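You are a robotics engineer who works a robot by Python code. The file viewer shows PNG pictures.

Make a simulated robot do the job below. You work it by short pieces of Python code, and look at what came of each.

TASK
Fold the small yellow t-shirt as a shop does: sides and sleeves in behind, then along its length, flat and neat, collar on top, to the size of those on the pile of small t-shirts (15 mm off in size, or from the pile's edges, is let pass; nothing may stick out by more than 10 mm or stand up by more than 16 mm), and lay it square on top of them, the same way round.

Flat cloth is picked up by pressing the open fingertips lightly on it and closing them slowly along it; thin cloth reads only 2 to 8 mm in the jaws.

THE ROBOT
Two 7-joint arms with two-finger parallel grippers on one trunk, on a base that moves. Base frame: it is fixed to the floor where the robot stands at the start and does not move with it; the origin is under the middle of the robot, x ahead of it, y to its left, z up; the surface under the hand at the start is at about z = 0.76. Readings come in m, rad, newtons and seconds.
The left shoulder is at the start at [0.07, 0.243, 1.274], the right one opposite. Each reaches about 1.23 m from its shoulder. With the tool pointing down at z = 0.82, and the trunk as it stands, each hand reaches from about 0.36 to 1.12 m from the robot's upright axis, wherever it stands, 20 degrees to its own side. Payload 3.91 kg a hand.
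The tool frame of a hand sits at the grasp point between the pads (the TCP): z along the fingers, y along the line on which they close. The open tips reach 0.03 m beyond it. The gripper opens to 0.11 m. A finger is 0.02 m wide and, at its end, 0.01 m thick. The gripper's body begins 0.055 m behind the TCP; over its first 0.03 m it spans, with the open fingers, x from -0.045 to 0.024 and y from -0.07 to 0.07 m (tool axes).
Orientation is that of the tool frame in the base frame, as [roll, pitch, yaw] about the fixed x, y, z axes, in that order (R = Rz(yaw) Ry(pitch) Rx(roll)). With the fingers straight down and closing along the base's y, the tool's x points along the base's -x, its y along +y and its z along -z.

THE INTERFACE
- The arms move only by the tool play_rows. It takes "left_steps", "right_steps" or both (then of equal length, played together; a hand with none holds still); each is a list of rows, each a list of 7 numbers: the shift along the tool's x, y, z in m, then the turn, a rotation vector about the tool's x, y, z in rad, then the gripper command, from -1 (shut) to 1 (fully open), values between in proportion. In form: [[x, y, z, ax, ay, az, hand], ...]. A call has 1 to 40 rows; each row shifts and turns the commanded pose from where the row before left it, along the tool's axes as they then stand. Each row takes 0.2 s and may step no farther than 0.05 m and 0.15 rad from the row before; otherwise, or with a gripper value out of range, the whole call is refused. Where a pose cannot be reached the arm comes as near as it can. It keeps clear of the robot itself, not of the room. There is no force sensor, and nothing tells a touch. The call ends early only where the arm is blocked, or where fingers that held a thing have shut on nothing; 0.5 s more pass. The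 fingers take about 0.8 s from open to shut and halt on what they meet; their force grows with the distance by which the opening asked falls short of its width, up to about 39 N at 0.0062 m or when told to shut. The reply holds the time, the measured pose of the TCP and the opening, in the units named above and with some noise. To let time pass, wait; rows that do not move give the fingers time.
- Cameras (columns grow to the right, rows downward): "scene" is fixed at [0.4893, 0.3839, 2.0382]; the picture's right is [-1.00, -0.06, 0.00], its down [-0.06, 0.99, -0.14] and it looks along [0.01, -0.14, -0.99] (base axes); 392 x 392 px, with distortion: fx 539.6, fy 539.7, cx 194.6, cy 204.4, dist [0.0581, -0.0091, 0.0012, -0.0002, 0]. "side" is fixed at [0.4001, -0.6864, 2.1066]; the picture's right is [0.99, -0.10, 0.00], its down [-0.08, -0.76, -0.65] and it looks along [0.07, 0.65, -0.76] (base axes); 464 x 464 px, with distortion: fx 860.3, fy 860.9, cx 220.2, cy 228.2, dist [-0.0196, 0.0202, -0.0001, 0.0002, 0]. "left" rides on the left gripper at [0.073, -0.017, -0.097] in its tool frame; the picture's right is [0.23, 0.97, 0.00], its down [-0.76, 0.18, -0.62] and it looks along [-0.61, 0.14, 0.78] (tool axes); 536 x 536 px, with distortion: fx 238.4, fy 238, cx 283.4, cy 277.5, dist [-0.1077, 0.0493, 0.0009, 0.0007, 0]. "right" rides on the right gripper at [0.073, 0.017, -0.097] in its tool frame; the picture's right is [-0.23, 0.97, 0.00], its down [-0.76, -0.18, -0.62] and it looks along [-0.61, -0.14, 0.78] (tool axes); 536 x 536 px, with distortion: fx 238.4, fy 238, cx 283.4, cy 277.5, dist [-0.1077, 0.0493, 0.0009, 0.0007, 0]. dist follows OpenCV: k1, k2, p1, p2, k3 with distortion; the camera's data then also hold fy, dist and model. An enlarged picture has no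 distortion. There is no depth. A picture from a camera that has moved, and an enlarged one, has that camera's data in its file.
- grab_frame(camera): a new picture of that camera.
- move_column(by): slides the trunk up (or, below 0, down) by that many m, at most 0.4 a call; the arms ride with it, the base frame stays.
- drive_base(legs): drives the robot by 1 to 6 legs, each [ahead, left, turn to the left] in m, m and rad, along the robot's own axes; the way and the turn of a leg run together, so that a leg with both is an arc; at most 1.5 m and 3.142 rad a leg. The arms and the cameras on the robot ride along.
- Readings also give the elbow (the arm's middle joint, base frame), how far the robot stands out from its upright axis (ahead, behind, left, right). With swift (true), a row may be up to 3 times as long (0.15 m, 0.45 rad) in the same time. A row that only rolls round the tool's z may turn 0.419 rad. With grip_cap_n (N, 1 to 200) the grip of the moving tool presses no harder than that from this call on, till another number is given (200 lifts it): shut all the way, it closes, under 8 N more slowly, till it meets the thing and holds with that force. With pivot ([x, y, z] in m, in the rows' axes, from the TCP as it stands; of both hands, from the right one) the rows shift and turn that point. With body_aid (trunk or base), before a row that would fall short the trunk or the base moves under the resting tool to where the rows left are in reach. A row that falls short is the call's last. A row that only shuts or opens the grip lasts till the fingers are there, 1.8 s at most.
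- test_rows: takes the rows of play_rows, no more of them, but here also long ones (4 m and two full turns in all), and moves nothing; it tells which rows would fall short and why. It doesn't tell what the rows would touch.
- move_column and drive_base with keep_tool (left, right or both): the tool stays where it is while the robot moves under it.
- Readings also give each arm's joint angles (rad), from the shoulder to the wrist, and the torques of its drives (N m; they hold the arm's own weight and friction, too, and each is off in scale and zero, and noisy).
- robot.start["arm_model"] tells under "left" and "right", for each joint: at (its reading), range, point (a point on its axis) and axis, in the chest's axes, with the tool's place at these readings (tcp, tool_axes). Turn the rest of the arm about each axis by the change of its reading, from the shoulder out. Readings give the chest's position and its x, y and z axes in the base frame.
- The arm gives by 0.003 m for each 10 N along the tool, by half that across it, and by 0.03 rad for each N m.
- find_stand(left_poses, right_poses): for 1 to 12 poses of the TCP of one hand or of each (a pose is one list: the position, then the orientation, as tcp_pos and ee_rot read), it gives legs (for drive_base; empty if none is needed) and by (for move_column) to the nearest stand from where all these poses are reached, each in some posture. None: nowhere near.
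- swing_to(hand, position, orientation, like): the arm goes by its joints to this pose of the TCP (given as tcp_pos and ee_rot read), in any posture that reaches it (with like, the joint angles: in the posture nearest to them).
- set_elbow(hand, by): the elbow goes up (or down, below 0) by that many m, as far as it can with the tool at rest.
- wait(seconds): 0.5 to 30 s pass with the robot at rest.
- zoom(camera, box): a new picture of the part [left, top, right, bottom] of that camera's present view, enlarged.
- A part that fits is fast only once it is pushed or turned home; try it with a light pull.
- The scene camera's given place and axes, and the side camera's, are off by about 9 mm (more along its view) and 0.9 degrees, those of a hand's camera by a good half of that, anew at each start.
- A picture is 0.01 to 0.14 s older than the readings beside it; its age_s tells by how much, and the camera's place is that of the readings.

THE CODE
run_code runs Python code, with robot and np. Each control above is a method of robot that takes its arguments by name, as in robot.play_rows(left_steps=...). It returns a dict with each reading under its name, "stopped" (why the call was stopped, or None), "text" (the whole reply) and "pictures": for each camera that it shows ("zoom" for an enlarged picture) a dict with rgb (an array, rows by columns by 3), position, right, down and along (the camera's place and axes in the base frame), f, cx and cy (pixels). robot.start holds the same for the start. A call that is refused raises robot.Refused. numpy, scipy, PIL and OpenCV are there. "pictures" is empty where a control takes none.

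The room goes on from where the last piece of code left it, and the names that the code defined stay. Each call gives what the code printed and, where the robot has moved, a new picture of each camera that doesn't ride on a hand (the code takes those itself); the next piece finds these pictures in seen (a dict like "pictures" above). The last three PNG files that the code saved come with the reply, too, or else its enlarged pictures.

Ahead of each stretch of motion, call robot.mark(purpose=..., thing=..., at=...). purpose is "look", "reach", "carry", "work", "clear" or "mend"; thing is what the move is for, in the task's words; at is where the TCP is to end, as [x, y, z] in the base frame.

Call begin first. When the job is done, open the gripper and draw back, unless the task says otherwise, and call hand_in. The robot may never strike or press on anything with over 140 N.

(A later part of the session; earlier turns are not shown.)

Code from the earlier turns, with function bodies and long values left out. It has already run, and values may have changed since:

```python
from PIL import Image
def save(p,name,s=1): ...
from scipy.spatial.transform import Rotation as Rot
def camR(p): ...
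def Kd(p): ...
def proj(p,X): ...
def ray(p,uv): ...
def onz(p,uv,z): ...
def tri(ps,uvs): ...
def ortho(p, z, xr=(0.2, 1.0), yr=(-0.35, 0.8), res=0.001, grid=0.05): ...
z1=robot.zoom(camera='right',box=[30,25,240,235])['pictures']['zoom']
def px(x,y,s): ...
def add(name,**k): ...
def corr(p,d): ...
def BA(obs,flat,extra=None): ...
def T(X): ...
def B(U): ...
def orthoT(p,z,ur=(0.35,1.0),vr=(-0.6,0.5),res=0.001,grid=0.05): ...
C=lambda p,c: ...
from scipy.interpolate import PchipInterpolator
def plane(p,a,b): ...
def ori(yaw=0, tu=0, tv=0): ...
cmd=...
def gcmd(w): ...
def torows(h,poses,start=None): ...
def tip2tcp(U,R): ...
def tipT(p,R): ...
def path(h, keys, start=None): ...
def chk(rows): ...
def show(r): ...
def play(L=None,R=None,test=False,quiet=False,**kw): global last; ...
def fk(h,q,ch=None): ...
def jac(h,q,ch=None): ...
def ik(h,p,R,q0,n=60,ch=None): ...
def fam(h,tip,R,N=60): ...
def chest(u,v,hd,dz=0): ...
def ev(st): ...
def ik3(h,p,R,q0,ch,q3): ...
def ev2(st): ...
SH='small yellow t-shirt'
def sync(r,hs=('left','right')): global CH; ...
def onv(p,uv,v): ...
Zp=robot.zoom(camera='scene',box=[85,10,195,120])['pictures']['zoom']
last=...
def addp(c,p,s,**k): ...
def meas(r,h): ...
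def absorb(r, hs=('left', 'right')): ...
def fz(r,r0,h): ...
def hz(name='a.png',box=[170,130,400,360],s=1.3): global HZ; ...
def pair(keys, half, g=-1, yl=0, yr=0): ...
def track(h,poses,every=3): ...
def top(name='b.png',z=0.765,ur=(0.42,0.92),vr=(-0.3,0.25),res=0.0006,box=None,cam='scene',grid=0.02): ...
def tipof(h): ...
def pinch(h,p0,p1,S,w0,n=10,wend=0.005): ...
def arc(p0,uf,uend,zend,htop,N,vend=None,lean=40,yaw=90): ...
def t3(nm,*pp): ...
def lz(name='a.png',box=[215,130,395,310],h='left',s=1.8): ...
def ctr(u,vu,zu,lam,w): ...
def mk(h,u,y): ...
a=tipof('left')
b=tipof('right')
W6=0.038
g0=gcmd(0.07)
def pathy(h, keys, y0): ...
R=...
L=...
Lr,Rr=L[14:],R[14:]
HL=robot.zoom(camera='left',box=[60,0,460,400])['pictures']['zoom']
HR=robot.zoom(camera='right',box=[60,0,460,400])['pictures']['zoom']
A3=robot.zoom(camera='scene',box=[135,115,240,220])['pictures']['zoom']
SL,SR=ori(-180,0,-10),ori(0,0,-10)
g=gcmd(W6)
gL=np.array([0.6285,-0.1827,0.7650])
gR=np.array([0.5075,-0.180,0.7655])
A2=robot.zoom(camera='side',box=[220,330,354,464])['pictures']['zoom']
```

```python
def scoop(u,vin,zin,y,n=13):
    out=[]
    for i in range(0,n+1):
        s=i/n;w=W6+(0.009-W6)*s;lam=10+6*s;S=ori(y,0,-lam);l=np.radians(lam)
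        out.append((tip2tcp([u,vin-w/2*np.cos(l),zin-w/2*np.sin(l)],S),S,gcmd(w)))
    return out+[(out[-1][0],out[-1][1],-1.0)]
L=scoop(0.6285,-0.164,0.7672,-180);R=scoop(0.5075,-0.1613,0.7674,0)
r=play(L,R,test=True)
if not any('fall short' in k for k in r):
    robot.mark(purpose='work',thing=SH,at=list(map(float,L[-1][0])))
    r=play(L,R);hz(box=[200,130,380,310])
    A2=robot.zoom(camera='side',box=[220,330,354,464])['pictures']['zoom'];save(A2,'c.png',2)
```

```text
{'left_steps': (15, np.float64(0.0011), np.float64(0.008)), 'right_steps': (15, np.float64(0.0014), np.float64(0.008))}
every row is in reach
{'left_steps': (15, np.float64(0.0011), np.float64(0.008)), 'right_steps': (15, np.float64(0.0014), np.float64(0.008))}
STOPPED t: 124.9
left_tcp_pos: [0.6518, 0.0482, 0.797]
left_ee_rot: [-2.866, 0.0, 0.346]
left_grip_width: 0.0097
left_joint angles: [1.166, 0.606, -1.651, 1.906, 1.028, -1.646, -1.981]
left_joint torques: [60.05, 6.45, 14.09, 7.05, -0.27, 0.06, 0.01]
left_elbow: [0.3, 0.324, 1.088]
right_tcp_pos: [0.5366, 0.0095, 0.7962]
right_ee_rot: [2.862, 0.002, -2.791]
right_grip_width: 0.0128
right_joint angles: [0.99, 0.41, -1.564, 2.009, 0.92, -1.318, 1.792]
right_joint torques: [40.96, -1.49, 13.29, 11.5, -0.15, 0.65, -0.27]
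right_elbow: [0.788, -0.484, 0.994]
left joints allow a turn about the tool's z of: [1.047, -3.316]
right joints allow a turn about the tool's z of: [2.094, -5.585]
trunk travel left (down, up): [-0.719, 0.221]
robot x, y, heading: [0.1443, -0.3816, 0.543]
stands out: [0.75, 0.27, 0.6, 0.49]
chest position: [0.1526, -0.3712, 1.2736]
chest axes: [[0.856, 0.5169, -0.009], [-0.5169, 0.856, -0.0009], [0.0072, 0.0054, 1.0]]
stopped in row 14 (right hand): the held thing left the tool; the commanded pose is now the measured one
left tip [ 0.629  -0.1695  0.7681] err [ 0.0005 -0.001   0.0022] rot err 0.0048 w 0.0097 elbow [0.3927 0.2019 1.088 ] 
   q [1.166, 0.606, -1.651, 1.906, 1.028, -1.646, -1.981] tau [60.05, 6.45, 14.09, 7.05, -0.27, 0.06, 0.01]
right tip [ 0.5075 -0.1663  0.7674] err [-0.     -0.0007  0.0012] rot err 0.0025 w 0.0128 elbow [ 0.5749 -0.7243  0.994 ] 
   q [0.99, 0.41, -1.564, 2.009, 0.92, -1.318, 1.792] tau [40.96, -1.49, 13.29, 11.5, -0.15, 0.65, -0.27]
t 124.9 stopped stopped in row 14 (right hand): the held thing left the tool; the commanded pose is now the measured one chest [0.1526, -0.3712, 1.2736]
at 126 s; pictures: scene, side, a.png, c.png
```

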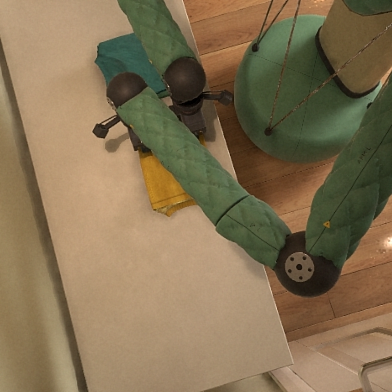

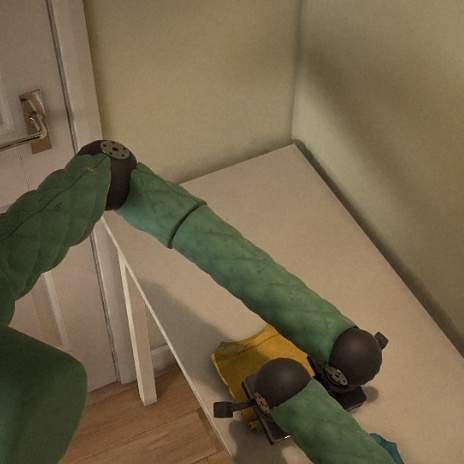

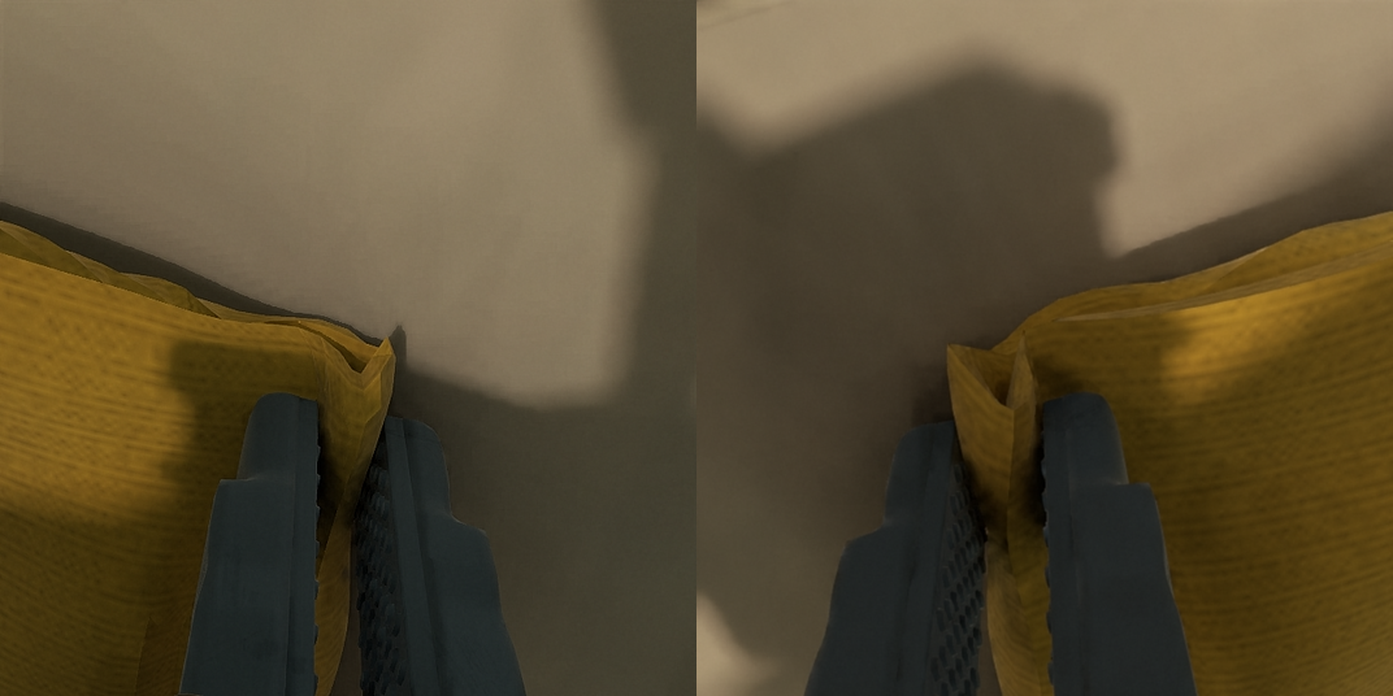

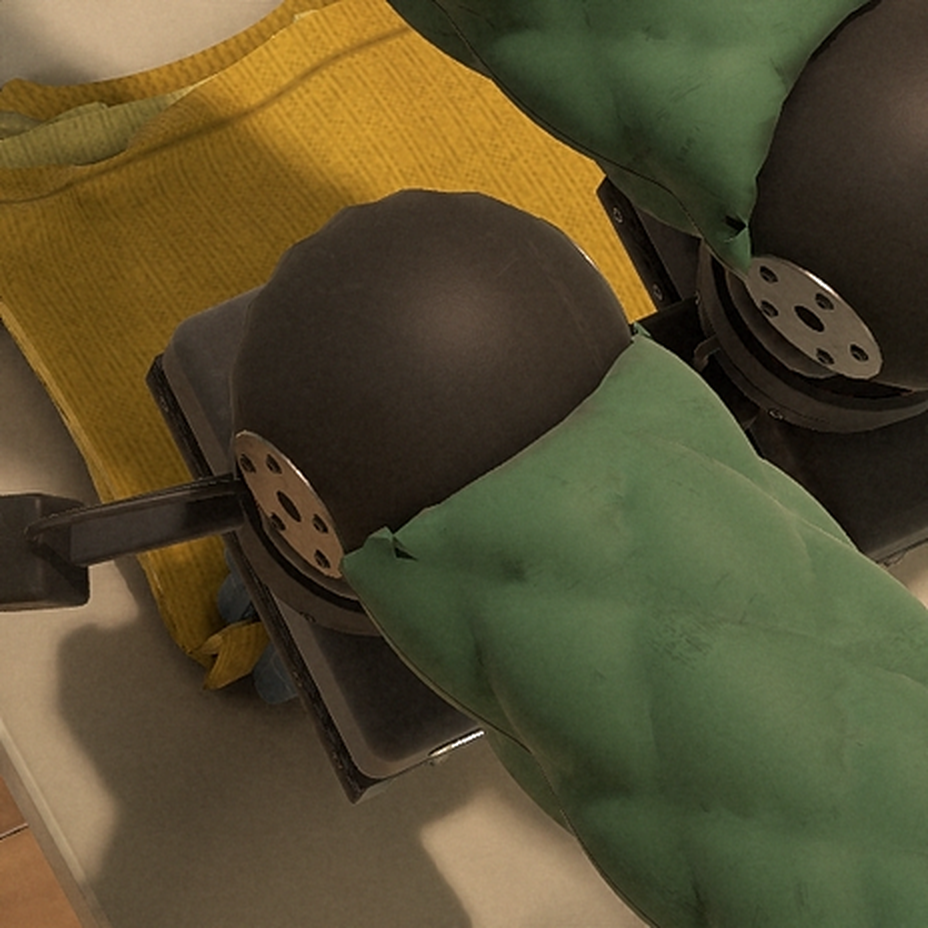

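```python
absorb(last)
L=[(cmd['left'][0]+[0,0,-0.001],cmd['left'][1],-1.0)]*3;R=[(cmd['right'][0]+[0,0,-0.001],cmd['right'][1],-1.0)]*3
robot.mark(purpose='work',thing=SH,at=list(map(float,L[-1][0])))
r=play(L,R);hz(box=[220,150,360,290])
```

```text
{'left_steps': (3, np.float64(0.001), np.float64(0.0)), 'right_steps': (3, np.float64(0.001), np.float64(0.0))}
left tip [ 0.6284 -0.1695  0.7687] err [-0.0005 -0.      0.0016] rot err 0.0028 w 0.0068 elbow [0.3927 0.2019 1.088 ] 
   q [1.166, 0.606, -1.651, 1.904, 1.031, -1.648, -1.983] tau [57.32, 4.58, 14.29, 5.79, -0.2, 0.36, -0.07]
right tip [ 0.5073 -0.1654  0.7682] err [-0.0001  0.0008  0.0018] rot err 0.0037 w 0.0063 elbow [ 0.5749 -0.7243  0.994 ] 
   q [0.988, 0.408, -1.562, 2.007, 0.923, -1.316, 1.791] tau [39.8, 1.35, 12.6, 9.32, 0.0, 0.01, -0.19]
t 126.5 stopped None chest [0.1519, -0.3716, 1.2739]
at 127 s; pictures: scene, side, a.png
```

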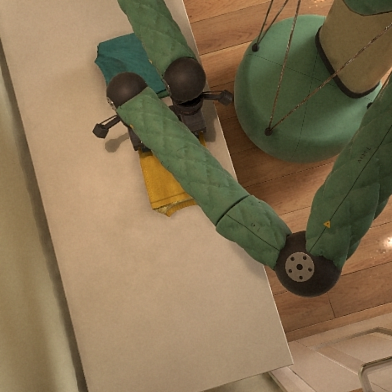

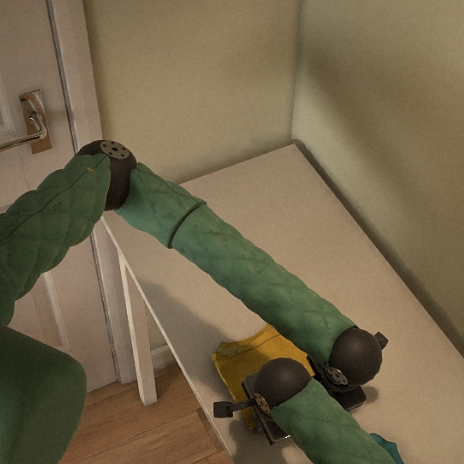

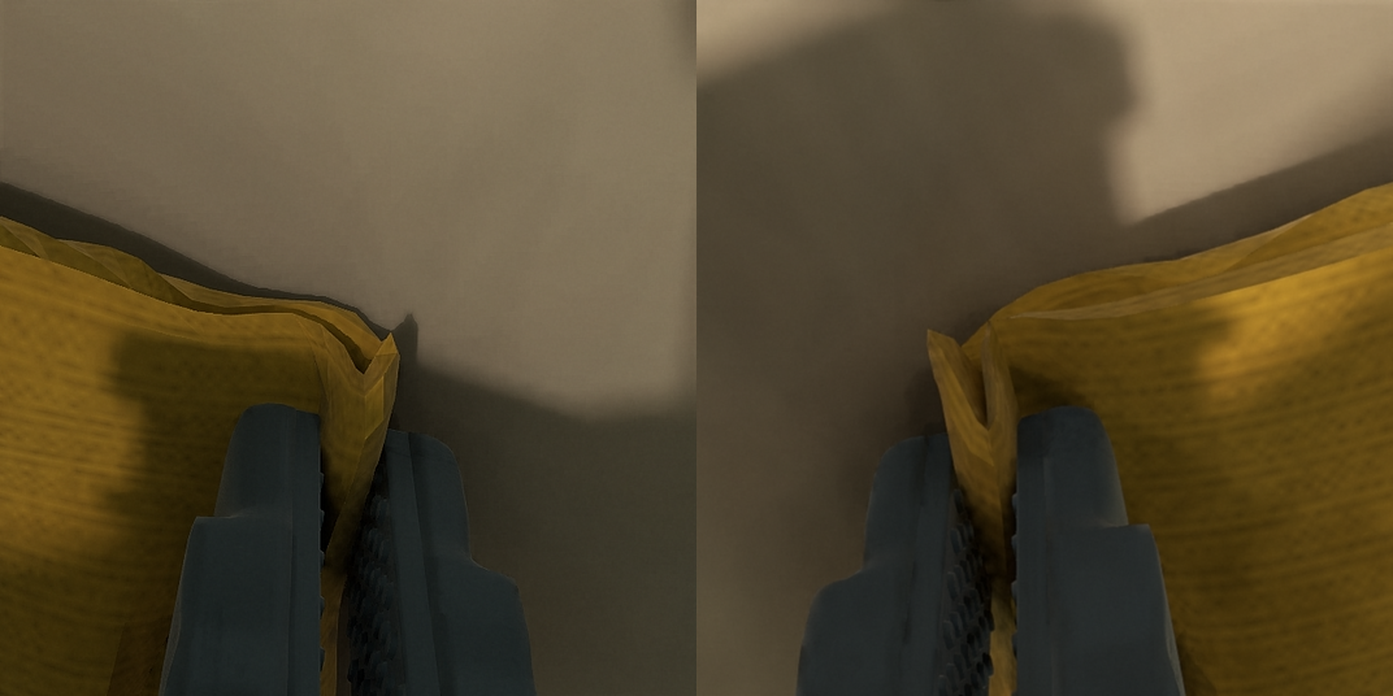

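```python
a=tipof('left');b=tipof('right');M0=(a+b)/2;D0=(a-b)/2;D0[2]=0;print(a,b,M0,D0)
def pair2(keys,g=-1):
    # keys: (row, mid u, mid v, z, theta, lean, dhalf)
    k=np.array(keys,float);f=PchipInterpolator(k[:,0],k[:,1:]);L=[];R=[]
    for i in range(1,int(k[-1,0])+1):
        u,v,z,th,lam,dh=f(i);c,s=np.cos(np.radians(th)),np.sin(np.radians(th))
        d=Rot.from_euler('z',np.radians(th)).apply(D0+[dh,0,0])
        for out,sg,y in((L,1,-180),(R,-1,0)):
            S=ori(th+y,-lam*s,lam*c);out.append((tip2tcp(np.array([u,v,z])+sg*d,S),S,g))
    return L,R
TF=91.8
def vline(u): return -0.3645+(u-0.59)*np.tan(np.radians(TF-90))
K1=[(0,M0[0],M0[1],M0[2],0,-15.8,0),(2,M0[0],M0[1],0.79,0,-15,0),(8,M0[0],-0.17,0.91,3,-10,0.0005),(13,0.575,-0.19,0.995,22,-4,0.0005),(20,0.65,-0.29,1.02,65,8,0.0005),(27,0.725,vline(0.725),1.015,TF,20,0.0005)]
L,R=pair2(K1)
K2=[(0,0.725,vline(0.725),1.015,TF,20,0.0005),(3,0.708,vline(0.708),0.975,TF,25,0.0005),(11,0.60,vline(0.60),0.878,TF,45,0.0005),(17,0.535,vline(0.535),0.82,TF,62,0.0005),(21,0.512,vline(0.512),0.808,TF,66,0.0005)]
L2,R2=pair2(K2)
track('left',L+L2,6);track('right',R+R2,6)
r=play(L,R,test=True)
r2=play(L[1::2]+L2[::2],R[1::2]+R2[::2],test=True)
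```

```text
[ 0.629  -0.1695  0.7671] [ 0.5075 -0.1663  0.7664] [ 0.5683 -0.1679  0.7667] [ 0.0607 -0.0016  0.    ]
left 0 elbow [0.39 0.2  1.09] q [ 1.17  0.6  -1.64  1.89  1.05 -1.64 -2.  ] 0.0
left 6 elbow [0.39 0.23 1.14] q [ 1.26  0.66 -1.53  1.99  1.21 -1.71 -1.97] 0.0
left 12 elbow [0.38 0.24 1.17] q [ 1.31  0.7  -1.38  2.02  1.39 -1.75 -1.66] 0.0
left 18 elbow [0.4  0.22 1.15] q [ 1.28  0.63 -1.3   1.99  1.33 -1.67 -0.98] 0.0
left 24 elbow [0.44 0.17 1.13] q [ 1.26  0.51 -1.3   1.97  1.1  -1.65 -0.47] 0.0
left 30 elbow [0.43 0.16 1.1 ] q [ 1.19  0.51 -1.39  2.05  0.81 -1.59 -0.28] 0.0
left 36 elbow [0.38 0.19 1.04] q [ 1.05  0.58 -1.56  2.25  0.33 -1.56 -0.1 ] 0.0
left 42 elbow [0.33 0.19 0.98] q [ 0.9   0.6  -1.77  2.29 -0.27 -1.58  0.05] 0.0
left 47 elbow [0.31 0.18 0.96] q [ 0.85  0.6  -1.85  2.29 -0.47 -1.61  0.09] 0.0
right 0 elbow [ 0.58 -0.72  1.  ] q [ 1.    0.4  -1.56  1.99  0.95 -1.33  1.78] 0.0
right 6 elbow [ 0.61 -0.7   1.06] q [ 1.13  0.38 -1.48  2.07  1.13 -1.51  1.81] 0.0
right 12 elbow [ 0.64 -0.71  1.14] q [ 1.3   0.4  -1.42  2.12  1.38 -1.66  1.5 ] 0.0
right 18 elbow [ 0.62 -0.81  1.2 ] q [ 1.41  0.61 -1.47  2.15  1.38 -1.72  0.67] 0.0
right 24 elbow [ 0.59 -0.9   1.23] q [ 1.45  0.78 -1.53  2.14  1.19 -1.6   0.05] 0.0
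right 30 elbow [ 0.57 -0.92  1.2 ] q [ 1.38  0.84 -1.61  2.21  0.89 -1.5   0.01] 0.0
right 36 elbow [ 0.56 -0.91  1.14] q [ 1.23  0.81 -1.78  2.38  0.36 -1.62  0.26] 0.0
right 42 elbow [ 0.55 -0.88  1.06] q [ 1.08  0.71 -2.01  2.38 -0.21 -1.84  0.39] 0.0
right 47 elbow [ 0.54 -0.86  1.03] q [ 1.02  0.66 -2.09  2.36 -0.38 -1.94  0.42] 0.0
{'left_steps': (27, np.float64(0.0222), np.float64(0.124)), 'right_steps': (27, np.float64(0.0281), np.float64(0.124))}
every row is in reach
{'left_steps': (24, np.float64(0.0436), np.float64(0.245)), 'right_steps': (24, np.float64(0.0559), np.float64(0.245))}
every row is in reach
at 130 s; pictures: scene, side
```

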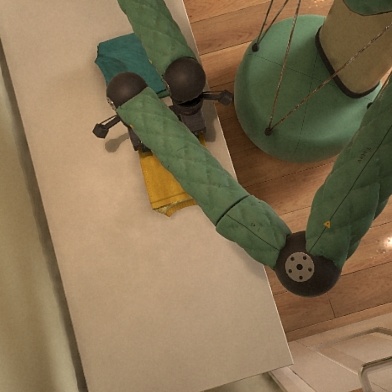

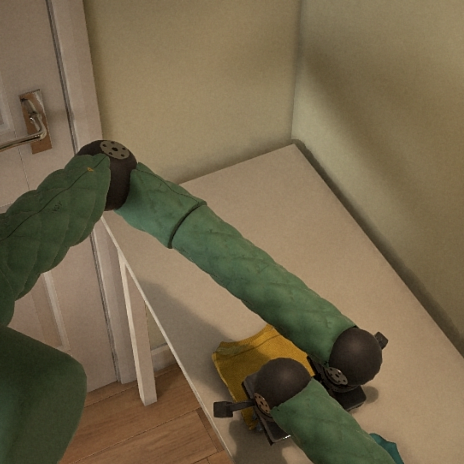

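```python
robot.mark(purpose='carry',thing=SH,at=list(map(float,L2[-1][0])))
r=play(L,R);hz(box=[130,30,470,370])
A2=robot.zoom(camera='side',box=[290,270,464,464])['pictures']['zoom'];save(A2,'c.png',2)
A3=robot.zoom(camera='scene',box=[40,0,200,160])['pictures']['zoom'];save(A3,'b.png',2.2)
```

```text
{'left_steps': (27, np.float64(0.0222), np.float64(0.124)), 'right_steps': (27, np.float64(0.0281), np.float64(0.124))}
left tip [ 0.7241 -0.2989  1.014 ] err [-0.0006  0.0003 -0.001 ] rot err 0.0047 w 0.0059 elbow [0.4509 0.1541 1.131 ] 
   q [1.258, 0.483, -1.311, 1.993, 1.012, -1.667, -0.337] tau [66.45, 1.61, 16.03, 4.63, -0.27, 0.2, -0.04]
right tip [ 0.725  -0.4214  1.0146] err [-0.0004  0.     -0.0004] rot err 0.003 w 0.0059 elbow [ 0.5746 -0.9211  1.23  ] 
   q [1.452, 0.833, -1.531, 2.159, 1.122, -1.545, -0.077] tau [43.82, 2.2, 17.16, 3.84, -0.4, 0.2, -0.26]
t 136.5 stopped None chest [0.1551, -0.3729, 1.274]
at 138 s; pictures: scene, side, a.png, c.png, b.png
```

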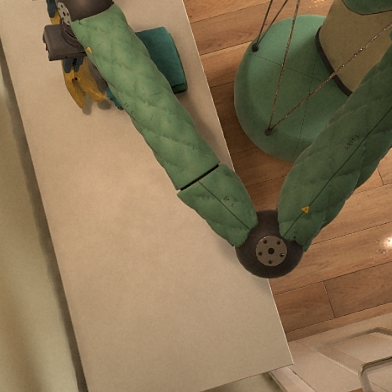

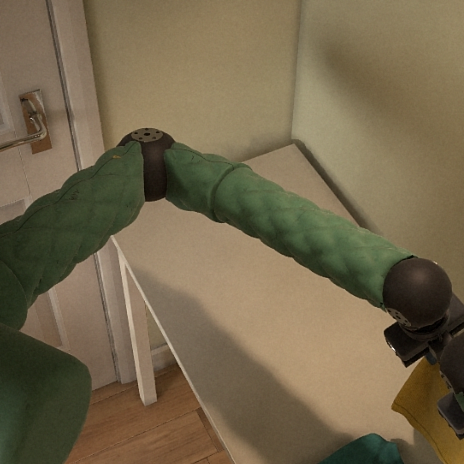

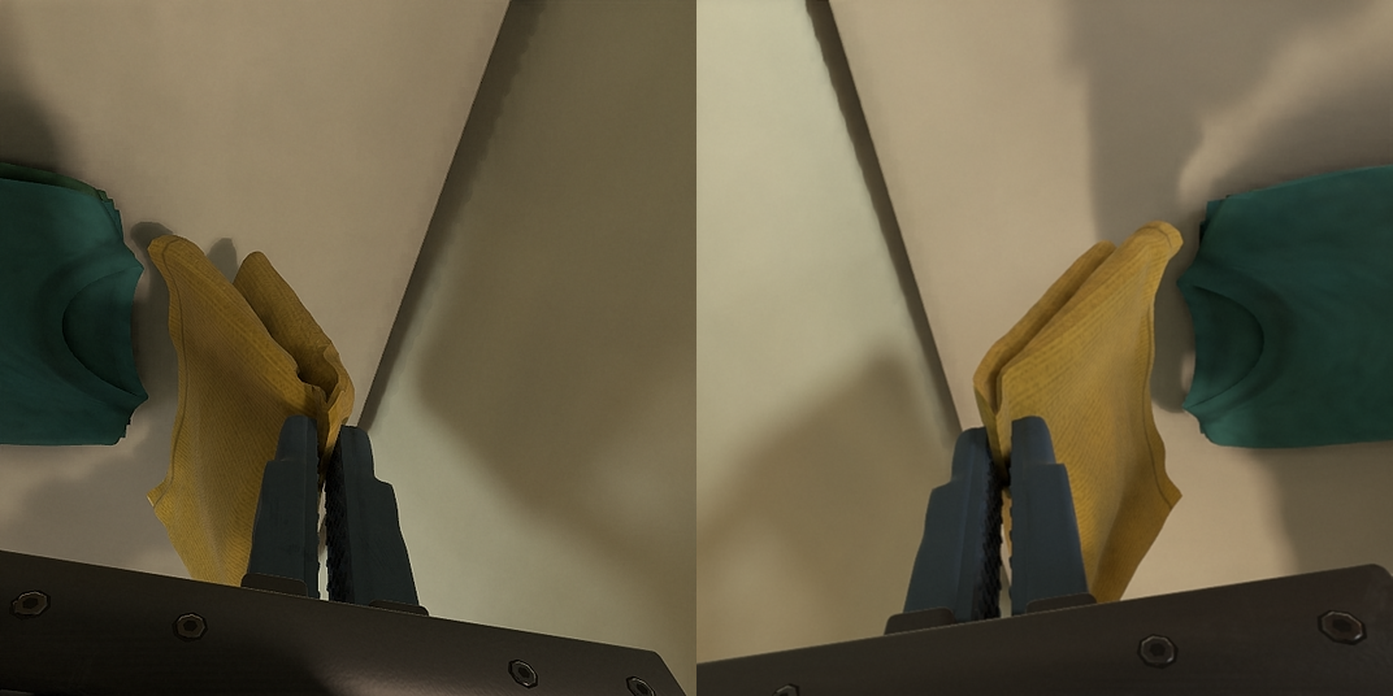

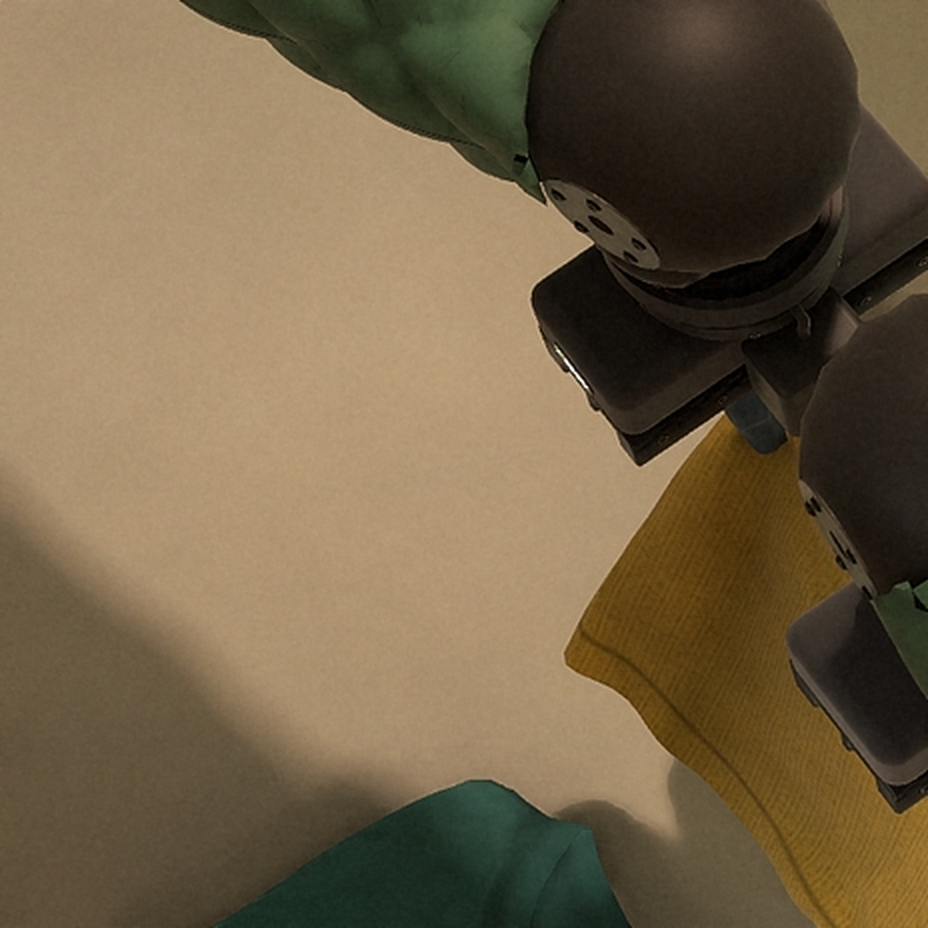

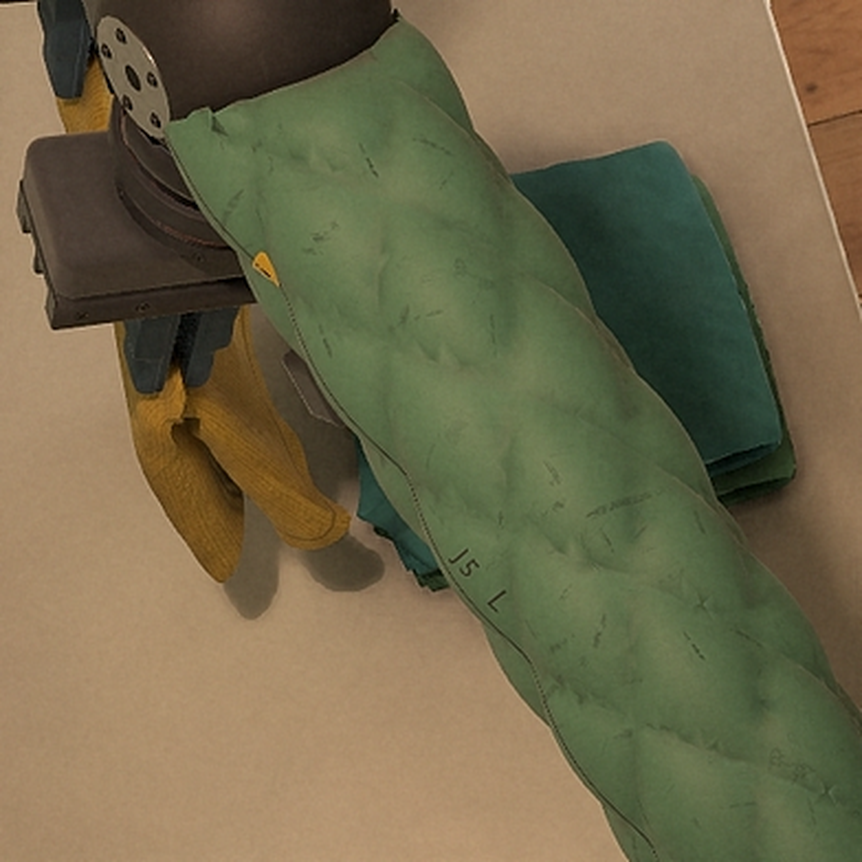

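```python
cl,cr=C(HZ['left'],'left'),C(HZ['right'],'right')
t3('hem left corner',(cl,(148,250),1.3),(cr,(1181-697,496),1.3),(C(A2,'side'),(567,662),2))
t3('hem right corner',(cl,(148,497),1.3),(cr,(1183-697,241),1.3))
t3('shoulder left',(cl,(255,251),1.3),(C(A3,'scene'),(222,582),2.2))
t3('pile collar L',(cl,(143,268),1.3),(cr,(1183-697,406),1.3))
t3('pile collar R',(cl,(147,399),1.3),(cr,(1177-697,285),1.3))
t3('pile neck front',(cl,(63,329),1.3),(cr,(1263-697,340),1.3))
t3('pile near-left top',(C(A3,'scene'),(779,447),2.2),(C(z1,'right'),(352,110),2))
t3('pile near-right top',(C(A3,'scene'),(668,142),2.2),(C(z1,'right'),(99,560),2))
for nm,p,zz in(('a',C(Zp,'scene'),0.789),):
    Image.fromarray(np.hstack([orthoT(p,zz,(0.46,0.74),(-0.48,-0.25),0.0004,0.01),orthoT(C(z1,'right'),zz,(0.46,0.74),(-0.48,-0.25),0.0004,0.01)])).save('a.png')
```

```text
hem left corner [ 0.6817 -0.2834  0.8633] [0.0016 0.0011 0.0005]
hem right corner [ 0.6856 -0.4421  0.865 ] [0.0001 0.0001]
shoulder left [ 0.7444 -0.2807  0.8334] [0.0022 0.0022]
pile collar L [ 0.6857 -0.3118  0.7879] [0.0017 0.0017]
pile collar R [ 0.691  -0.4026  0.795 ] [0.0019 0.0019]
pile neck front [ 0.6367 -0.3591  0.7869] [0.0017 0.0017]
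pile near-left top [ 0.4946 -0.2898  0.7946] [0.0016 0.0016]
pile near-right top [ 0.5013 -0.4471  0.7836] [0.0016 0.0016]
at 138 s; pictures: a.png
```

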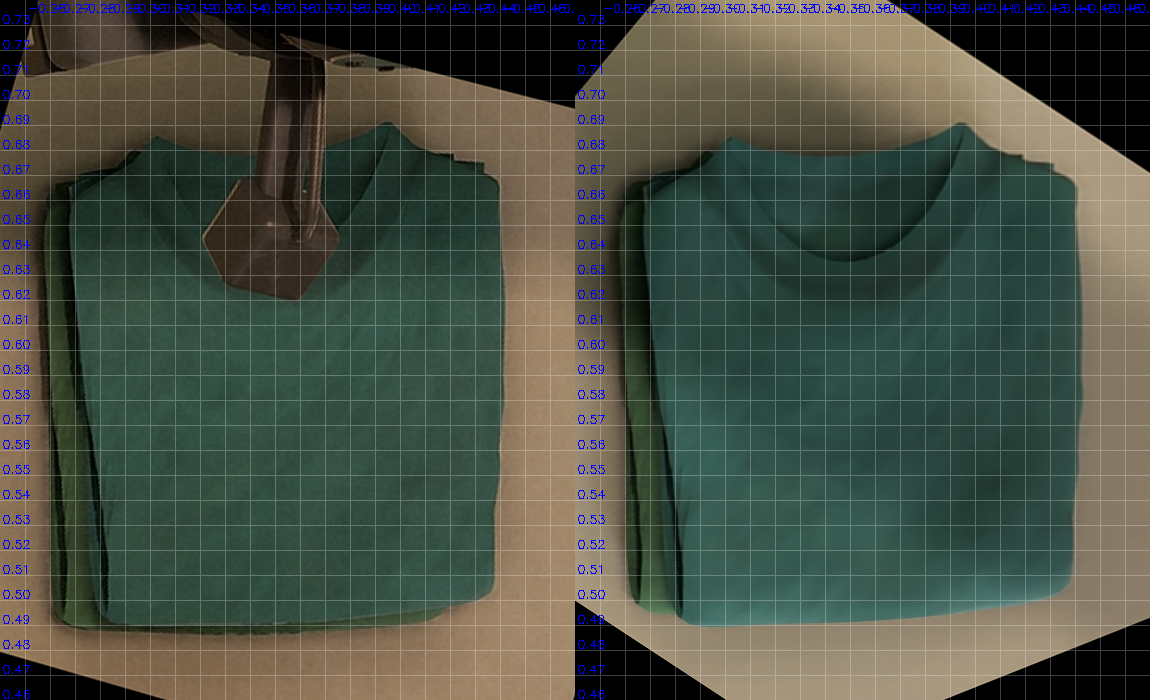

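```python
K2=[(i,u,vline(u),z,TF,lam,0.0005) for i,u,z,lam in [(0,0.725,1.015,20),(4,0.742,0.976,22),(7,0.728,0.944,26),(12,0.675,0.932,34),(17,0.62,0.912,44),(22,0.57,0.868,54),(27,0.532,0.828,63),(31,0.514,0.812,66)]]
L2,R2=pair2(K2)
r=play(L2,R2,test=True)
if not any('fall short' in k for k in r):
    robot.mark(purpose='carry',thing=SH,at=list(map(float,L2[-1][0])))
    r=play(L2,R2);hz(box=[100,30,470,400])
    A3=robot.zoom(camera='scene',box=[80,10,200,130])['pictures']['zoom'];save(A3,'c.png',2.2)
    Image.fromarray(orthoT(C(A3,'scene'),0.805,(0.46,0.74),(-0.48,-0.25),0.0004,0.02)).save('b.png')
```

```text
{'left_steps': (31, np.float64(0.0151), np.float64(0.036)), 'right_steps': (31, np.float64(0.0151), np.float64(0.036))}
every row is in reach
{'left_steps': (31, np.float64(0.0151), np.float64(0.036)), 'right_steps': (31, np.float64(0.0151), np.float64(0.036))}
left tip [ 0.5128 -0.305   0.811 ] err [-0.0009  0.0007 -0.001 ] rot err 0.0057 w 0.0058 elbow [0.3104 0.1861 0.961 ] 
   q [0.852, 0.604, -1.852, 2.307, -0.483, -1.625, 0.089] tau [39.74, 7.96, 10.2, 15.42, -0.8, 0.25, -0.03]
right tip [ 0.5145 -0.4275  0.8115] err [ 0.0001  0.0007 -0.0005] rot err 0.0047 w 0.0058 elbow [ 0.5237 -0.8738  1.007 ] 
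   q [0.949, 0.689, -2.009, 2.377, -0.438, -1.93, 0.347] tau [27.7, 6.58, 7.32, 14.33, -0.66, -0.03, -0.1]
t 145.3 stopped None chest [0.1511, -0.374, 1.2741]
at 145 s; pictures: scene, side, a.png, c.png, b.png
```

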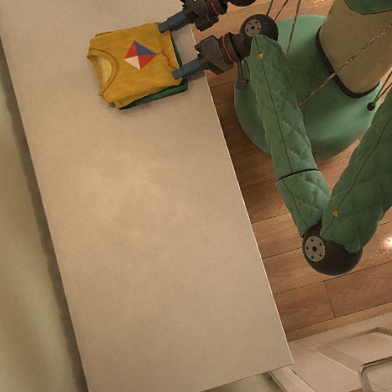

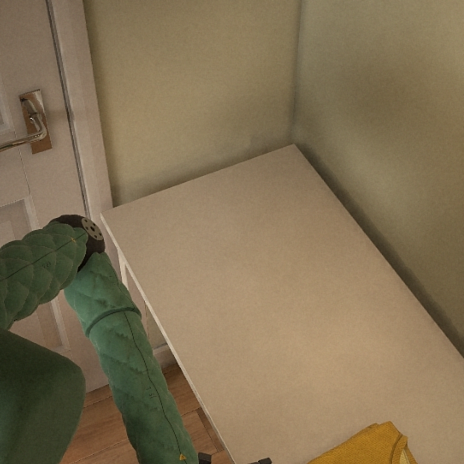

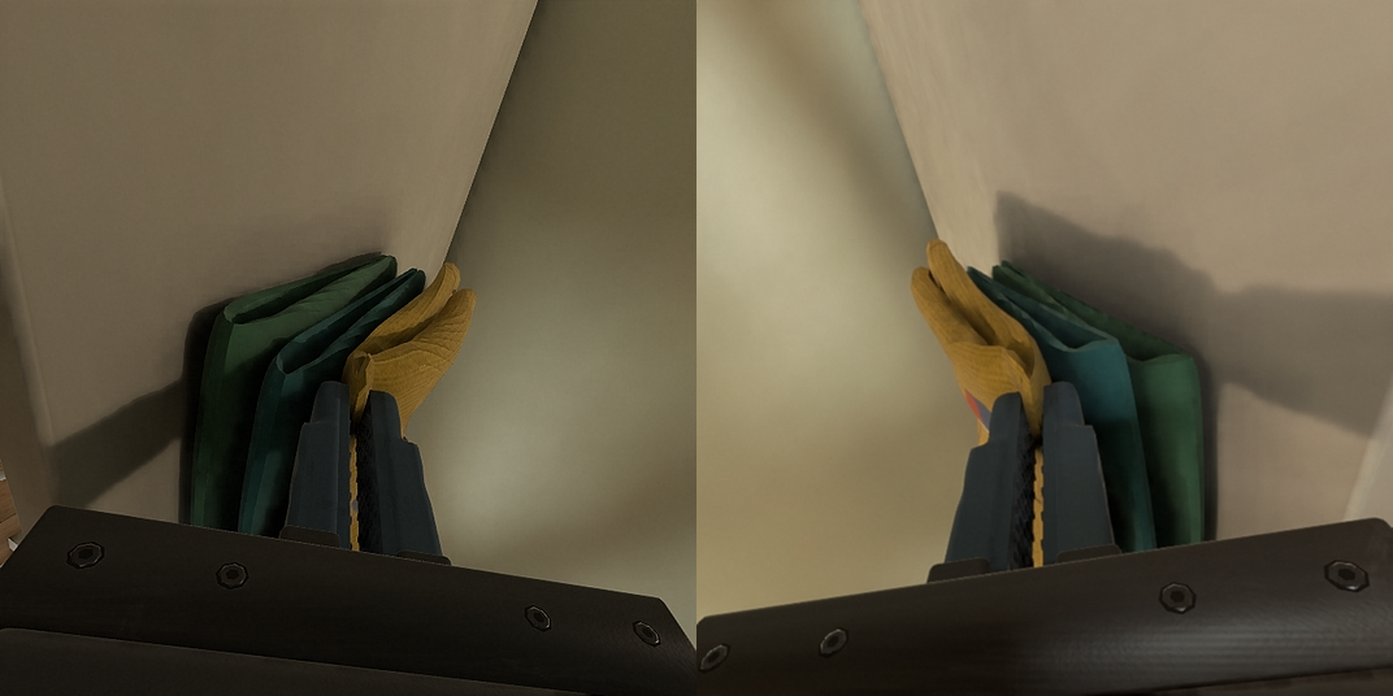

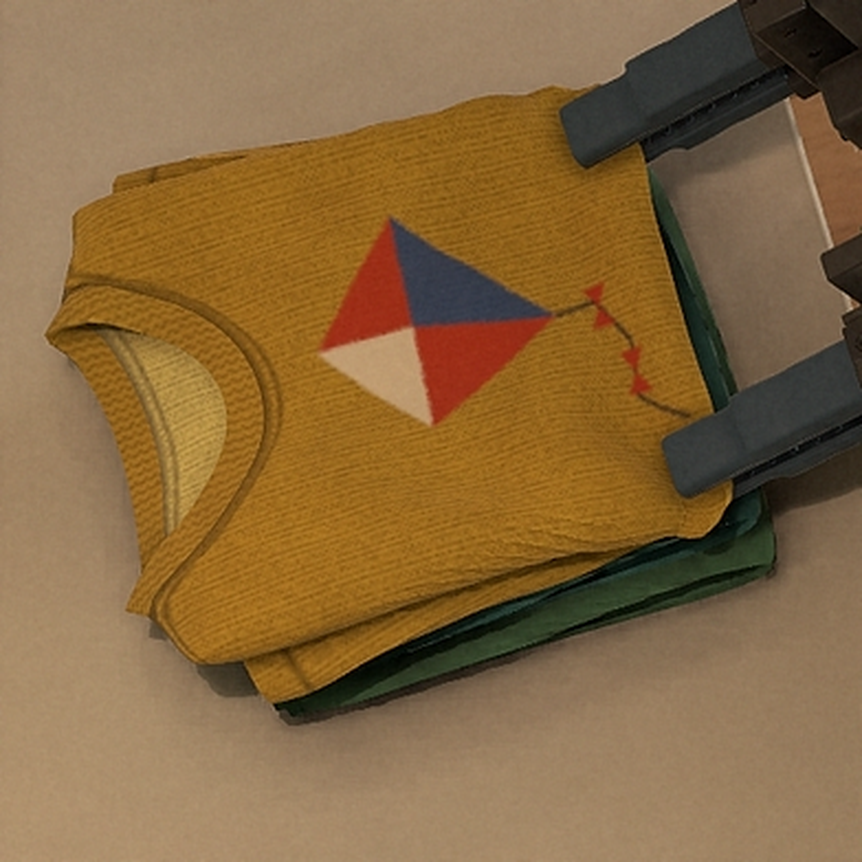

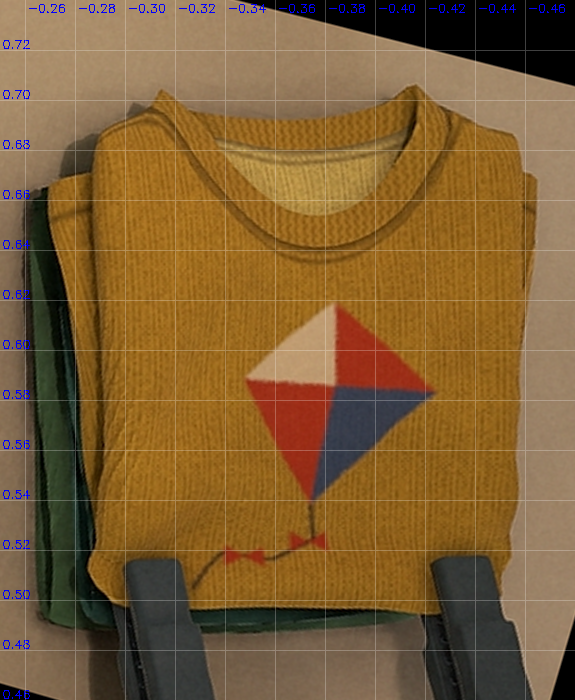

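```python
A2=robot.zoom(camera='side',box=[335,400,425,464])['pictures']['zoom'];save(A2,'c.png',2)
B1=robot.zoom(camera='left',box=[225,130,375,280])['pictures']['zoom'];save(B1,'a.png',1.8)
B2=robot.zoom(camera='right',box=[200,125,350,275])['pictures']['zoom'];save(B2,'b.png',1.8)
```

```text
at 145 s; pictures: c.png, a.png, b.png
```

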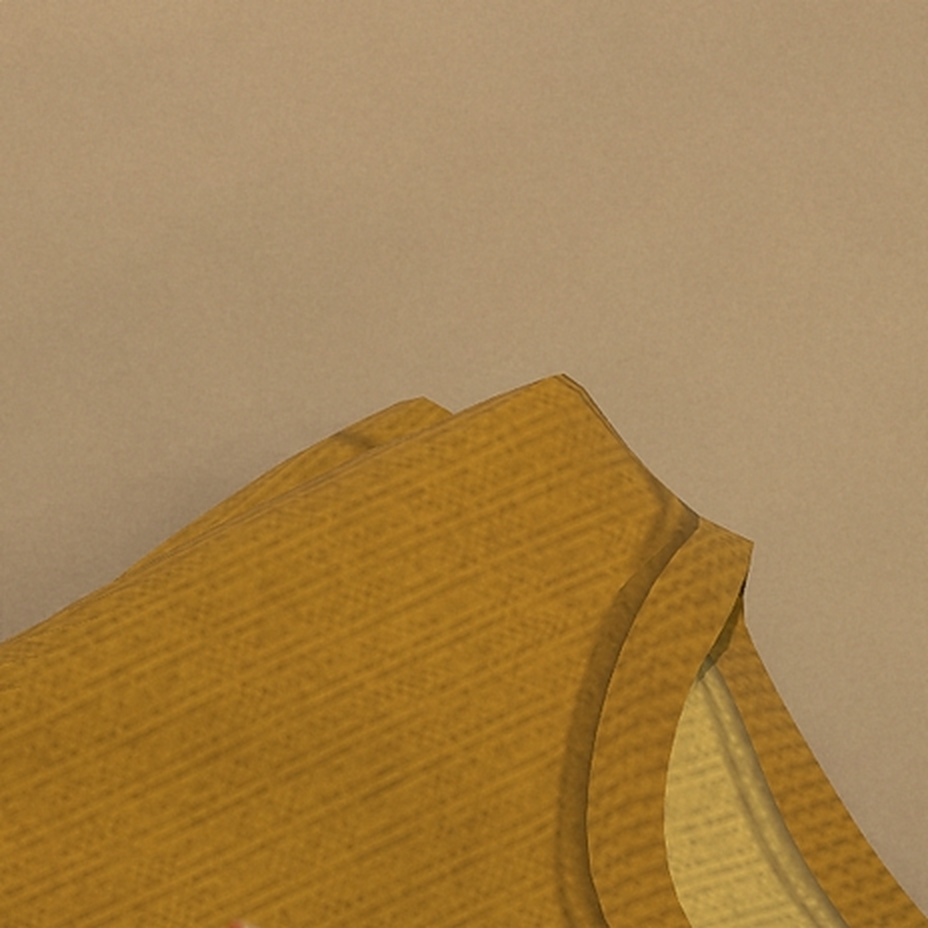

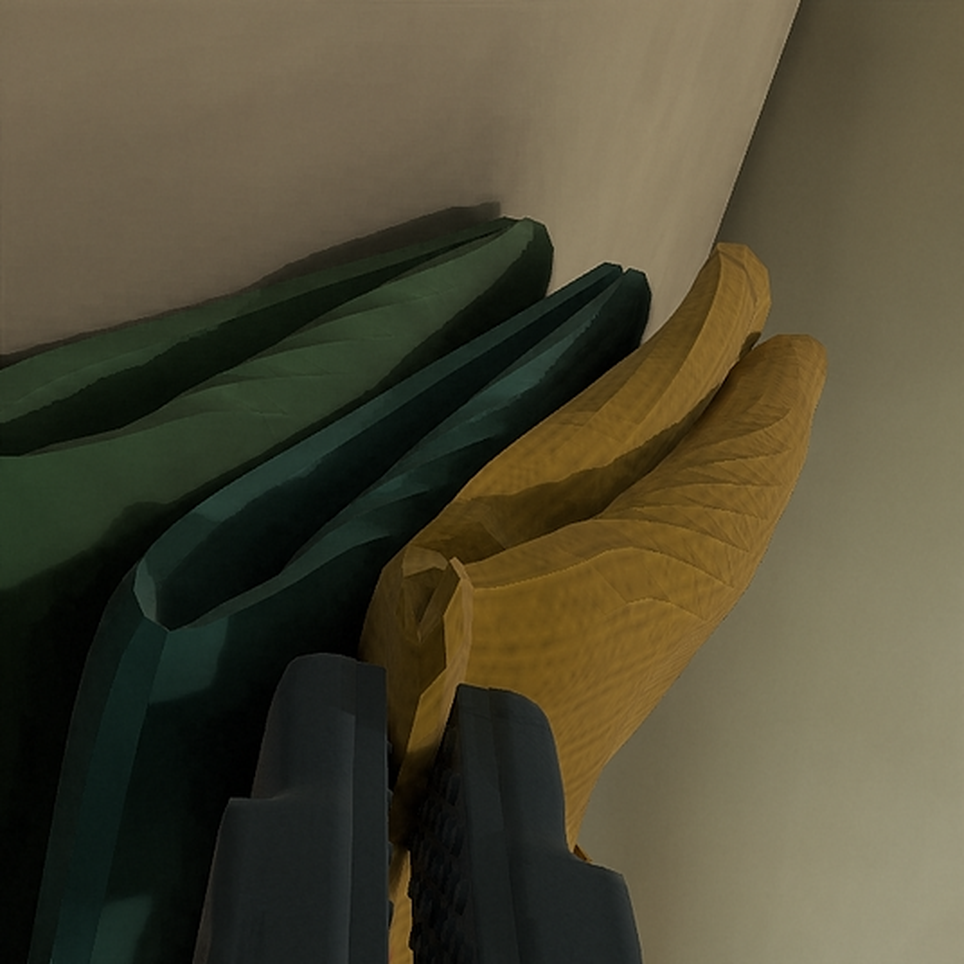

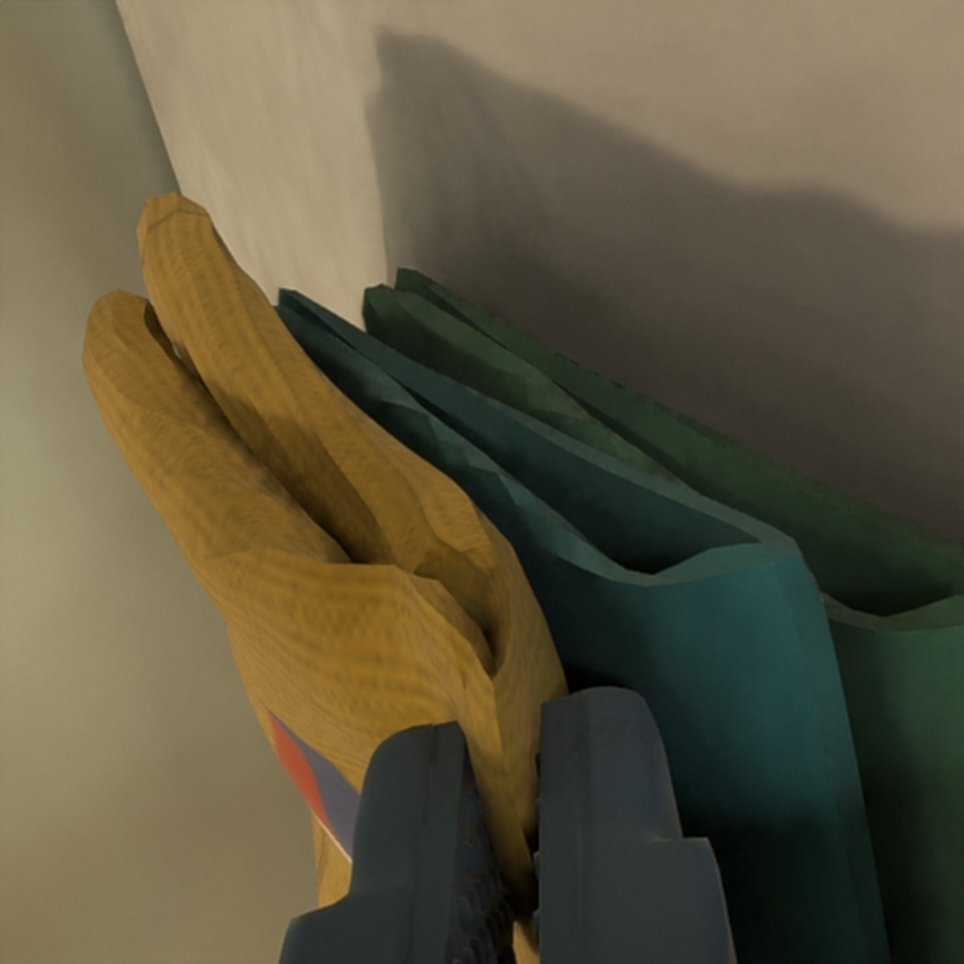

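```python
cl,cr,cs,cc=C(B1,'left'),C(B2,'right'),C(A2,'side'),C(A3,'scene')
t3('hem L',(cl,(735,243),1.8),(cc,(268,703),2.2),(cs,(422,398),2))
t3('hem R',(cr,(165,194),1.8),(cc,(116,176),2.2))
t3('shoulder L',(cl,(806,335),1.8),(cc,(198,662),2.2),(cs,(562,374),2))
t3('shoulder R',(cr,(112,290),1.8),(cc,(76,213),2.2))
t3('collar L',(cc,(127,610),2.2),(cs,(753,543),2))
t3('green far L',(cl,(505,218),1.8),(cc,(282,716),2.2))
t3('fold L',(cl,(452,560),1.8),(cc,(700,540),2.2))
for nm,c,uv,uu in(('teal far L',cl,(610,265),0.667),('teal far R',cr,(285,290),0.668),('green far R',cr,(400,269),0.668),('teal near R',cr,(795,545),0.505),('teal near L',cl,(138,570),0.497)):
    d=T(ray(c,[px(*uv,1.8)]))[0];o=T(c['position']);print(nm,o+d*(uu-o[0])/d[0])
```

```text
hem L [ 0.669  -0.2706  0.8018] [0.001  0.002  0.0022]
hem R [ 0.6687 -0.4654  0.8029] [0.0003 0.0003]
shoulder L [ 0.6858 -0.2838  0.8181] [0.0013 0.0017 0.0013]
shoulder R [ 0.6845 -0.451   0.8147] [0.0005 0.0005]
collar L [ 0.7045 -0.3158  0.8018] [0.0004 0.0004]
green far L [ 0.6661 -0.2794  0.76  ] [0.0012 0.0012]
fold L [ 0.5136 -0.2823  0.8099] [0.0002 0.0002]
teal far L [ 0.667  -0.2799  0.781 ]
teal far R [ 0.668  -0.4456  0.7886]
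green far R [ 0.668  -0.4424  0.7674]
teal near R [ 0.505  -0.4477  0.7862]
teal near L [ 0.497  -0.2886  0.7854]
at 145 s; pictures: none, as the robot has not moved
```

```python
a=tipof('left');b=tipof('right');SLc,SRc=cmd['left'][1],cmd['right'][1];g=gcmd(0.027)
d1=np.array([-0.010,0.0005,-0.002]);d2=d1+[0.0043,0,0.0097]
mk=lambda h,p,S:path(h,[(5,p+d1,S,-1),(6,p+d1,S,-1),(10,p+d2,S,g),(16,p+d2+[-0.04,0,0.002],S,g),(19,p+d2+[-0.052,0,0.03],S,g)])
L,R=mk('left',a,SLc),mk('right',b,SRc)
r=play(L,R,test=True)
if not any('fall short' in k for k in r):
    robot.mark(purpose='carry',thing=SH,at=list(map(float,L[5][0])))
    r=play(L[:6],R[:6],quiet=True)
    robot.mark(purpose='clear',thing=SH,at=list(map(float,L[-1][0])))
    r=play(L[6:],R[6:]);hz(box=[150,60,430,340])
    A3=robot.zoom(camera='scene',box=[80,10,200,130])['pictures']['zoom'];save(A3,'c.png',2.2)
    Image.fromarray(orthoT(C(A3,'scene'),0.805,(0.46,0.74),(-0.48,-0.25),0.0004,0.02)).save('b.png')
```

```text
{'left_steps': (19, np.float64(0.013), np.float64(0.0)), 'right_steps': (19, np.float64(0.013), np.float64(0.0))}
every row is in reach
{'left_steps': (13, np.float64(0.013), np.float64(0.0)), 'right_steps': (13, np.float64(0.013), np.float64(0.0))}
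left tip [ 0.455  -0.3046  0.8486] err [-0.0009  0.0006 -0.001 ] rot err 0.0056 w 0.0272 elbow [0.299 0.187 0.952] 
   q [0.824, 0.611, -1.878, 2.436, -0.534, -1.742, 0.038] tau [36.24, 7.61, 8.4, 16.04, -0.79, 0.23, 0.05]
right tip [ 0.4558 -0.4272  0.8489] err [-0.0008  0.0005 -0.0008] rot err 0.0054 w 0.0268 elbow [ 0.4022 -0.9094  0.907 ] 
   q [0.552, 0.723, -1.665, 2.485, -0.686, -1.911, 0.007] tau [20.8, 11.28, 4.66, 17.33, -0.91, 0.19, -0.23]
t 149.6 stopped None chest [0.1498, -0.3749, 1.2741]
at 150 s; pictures: scene, side, a.png, c.png, b.png
```

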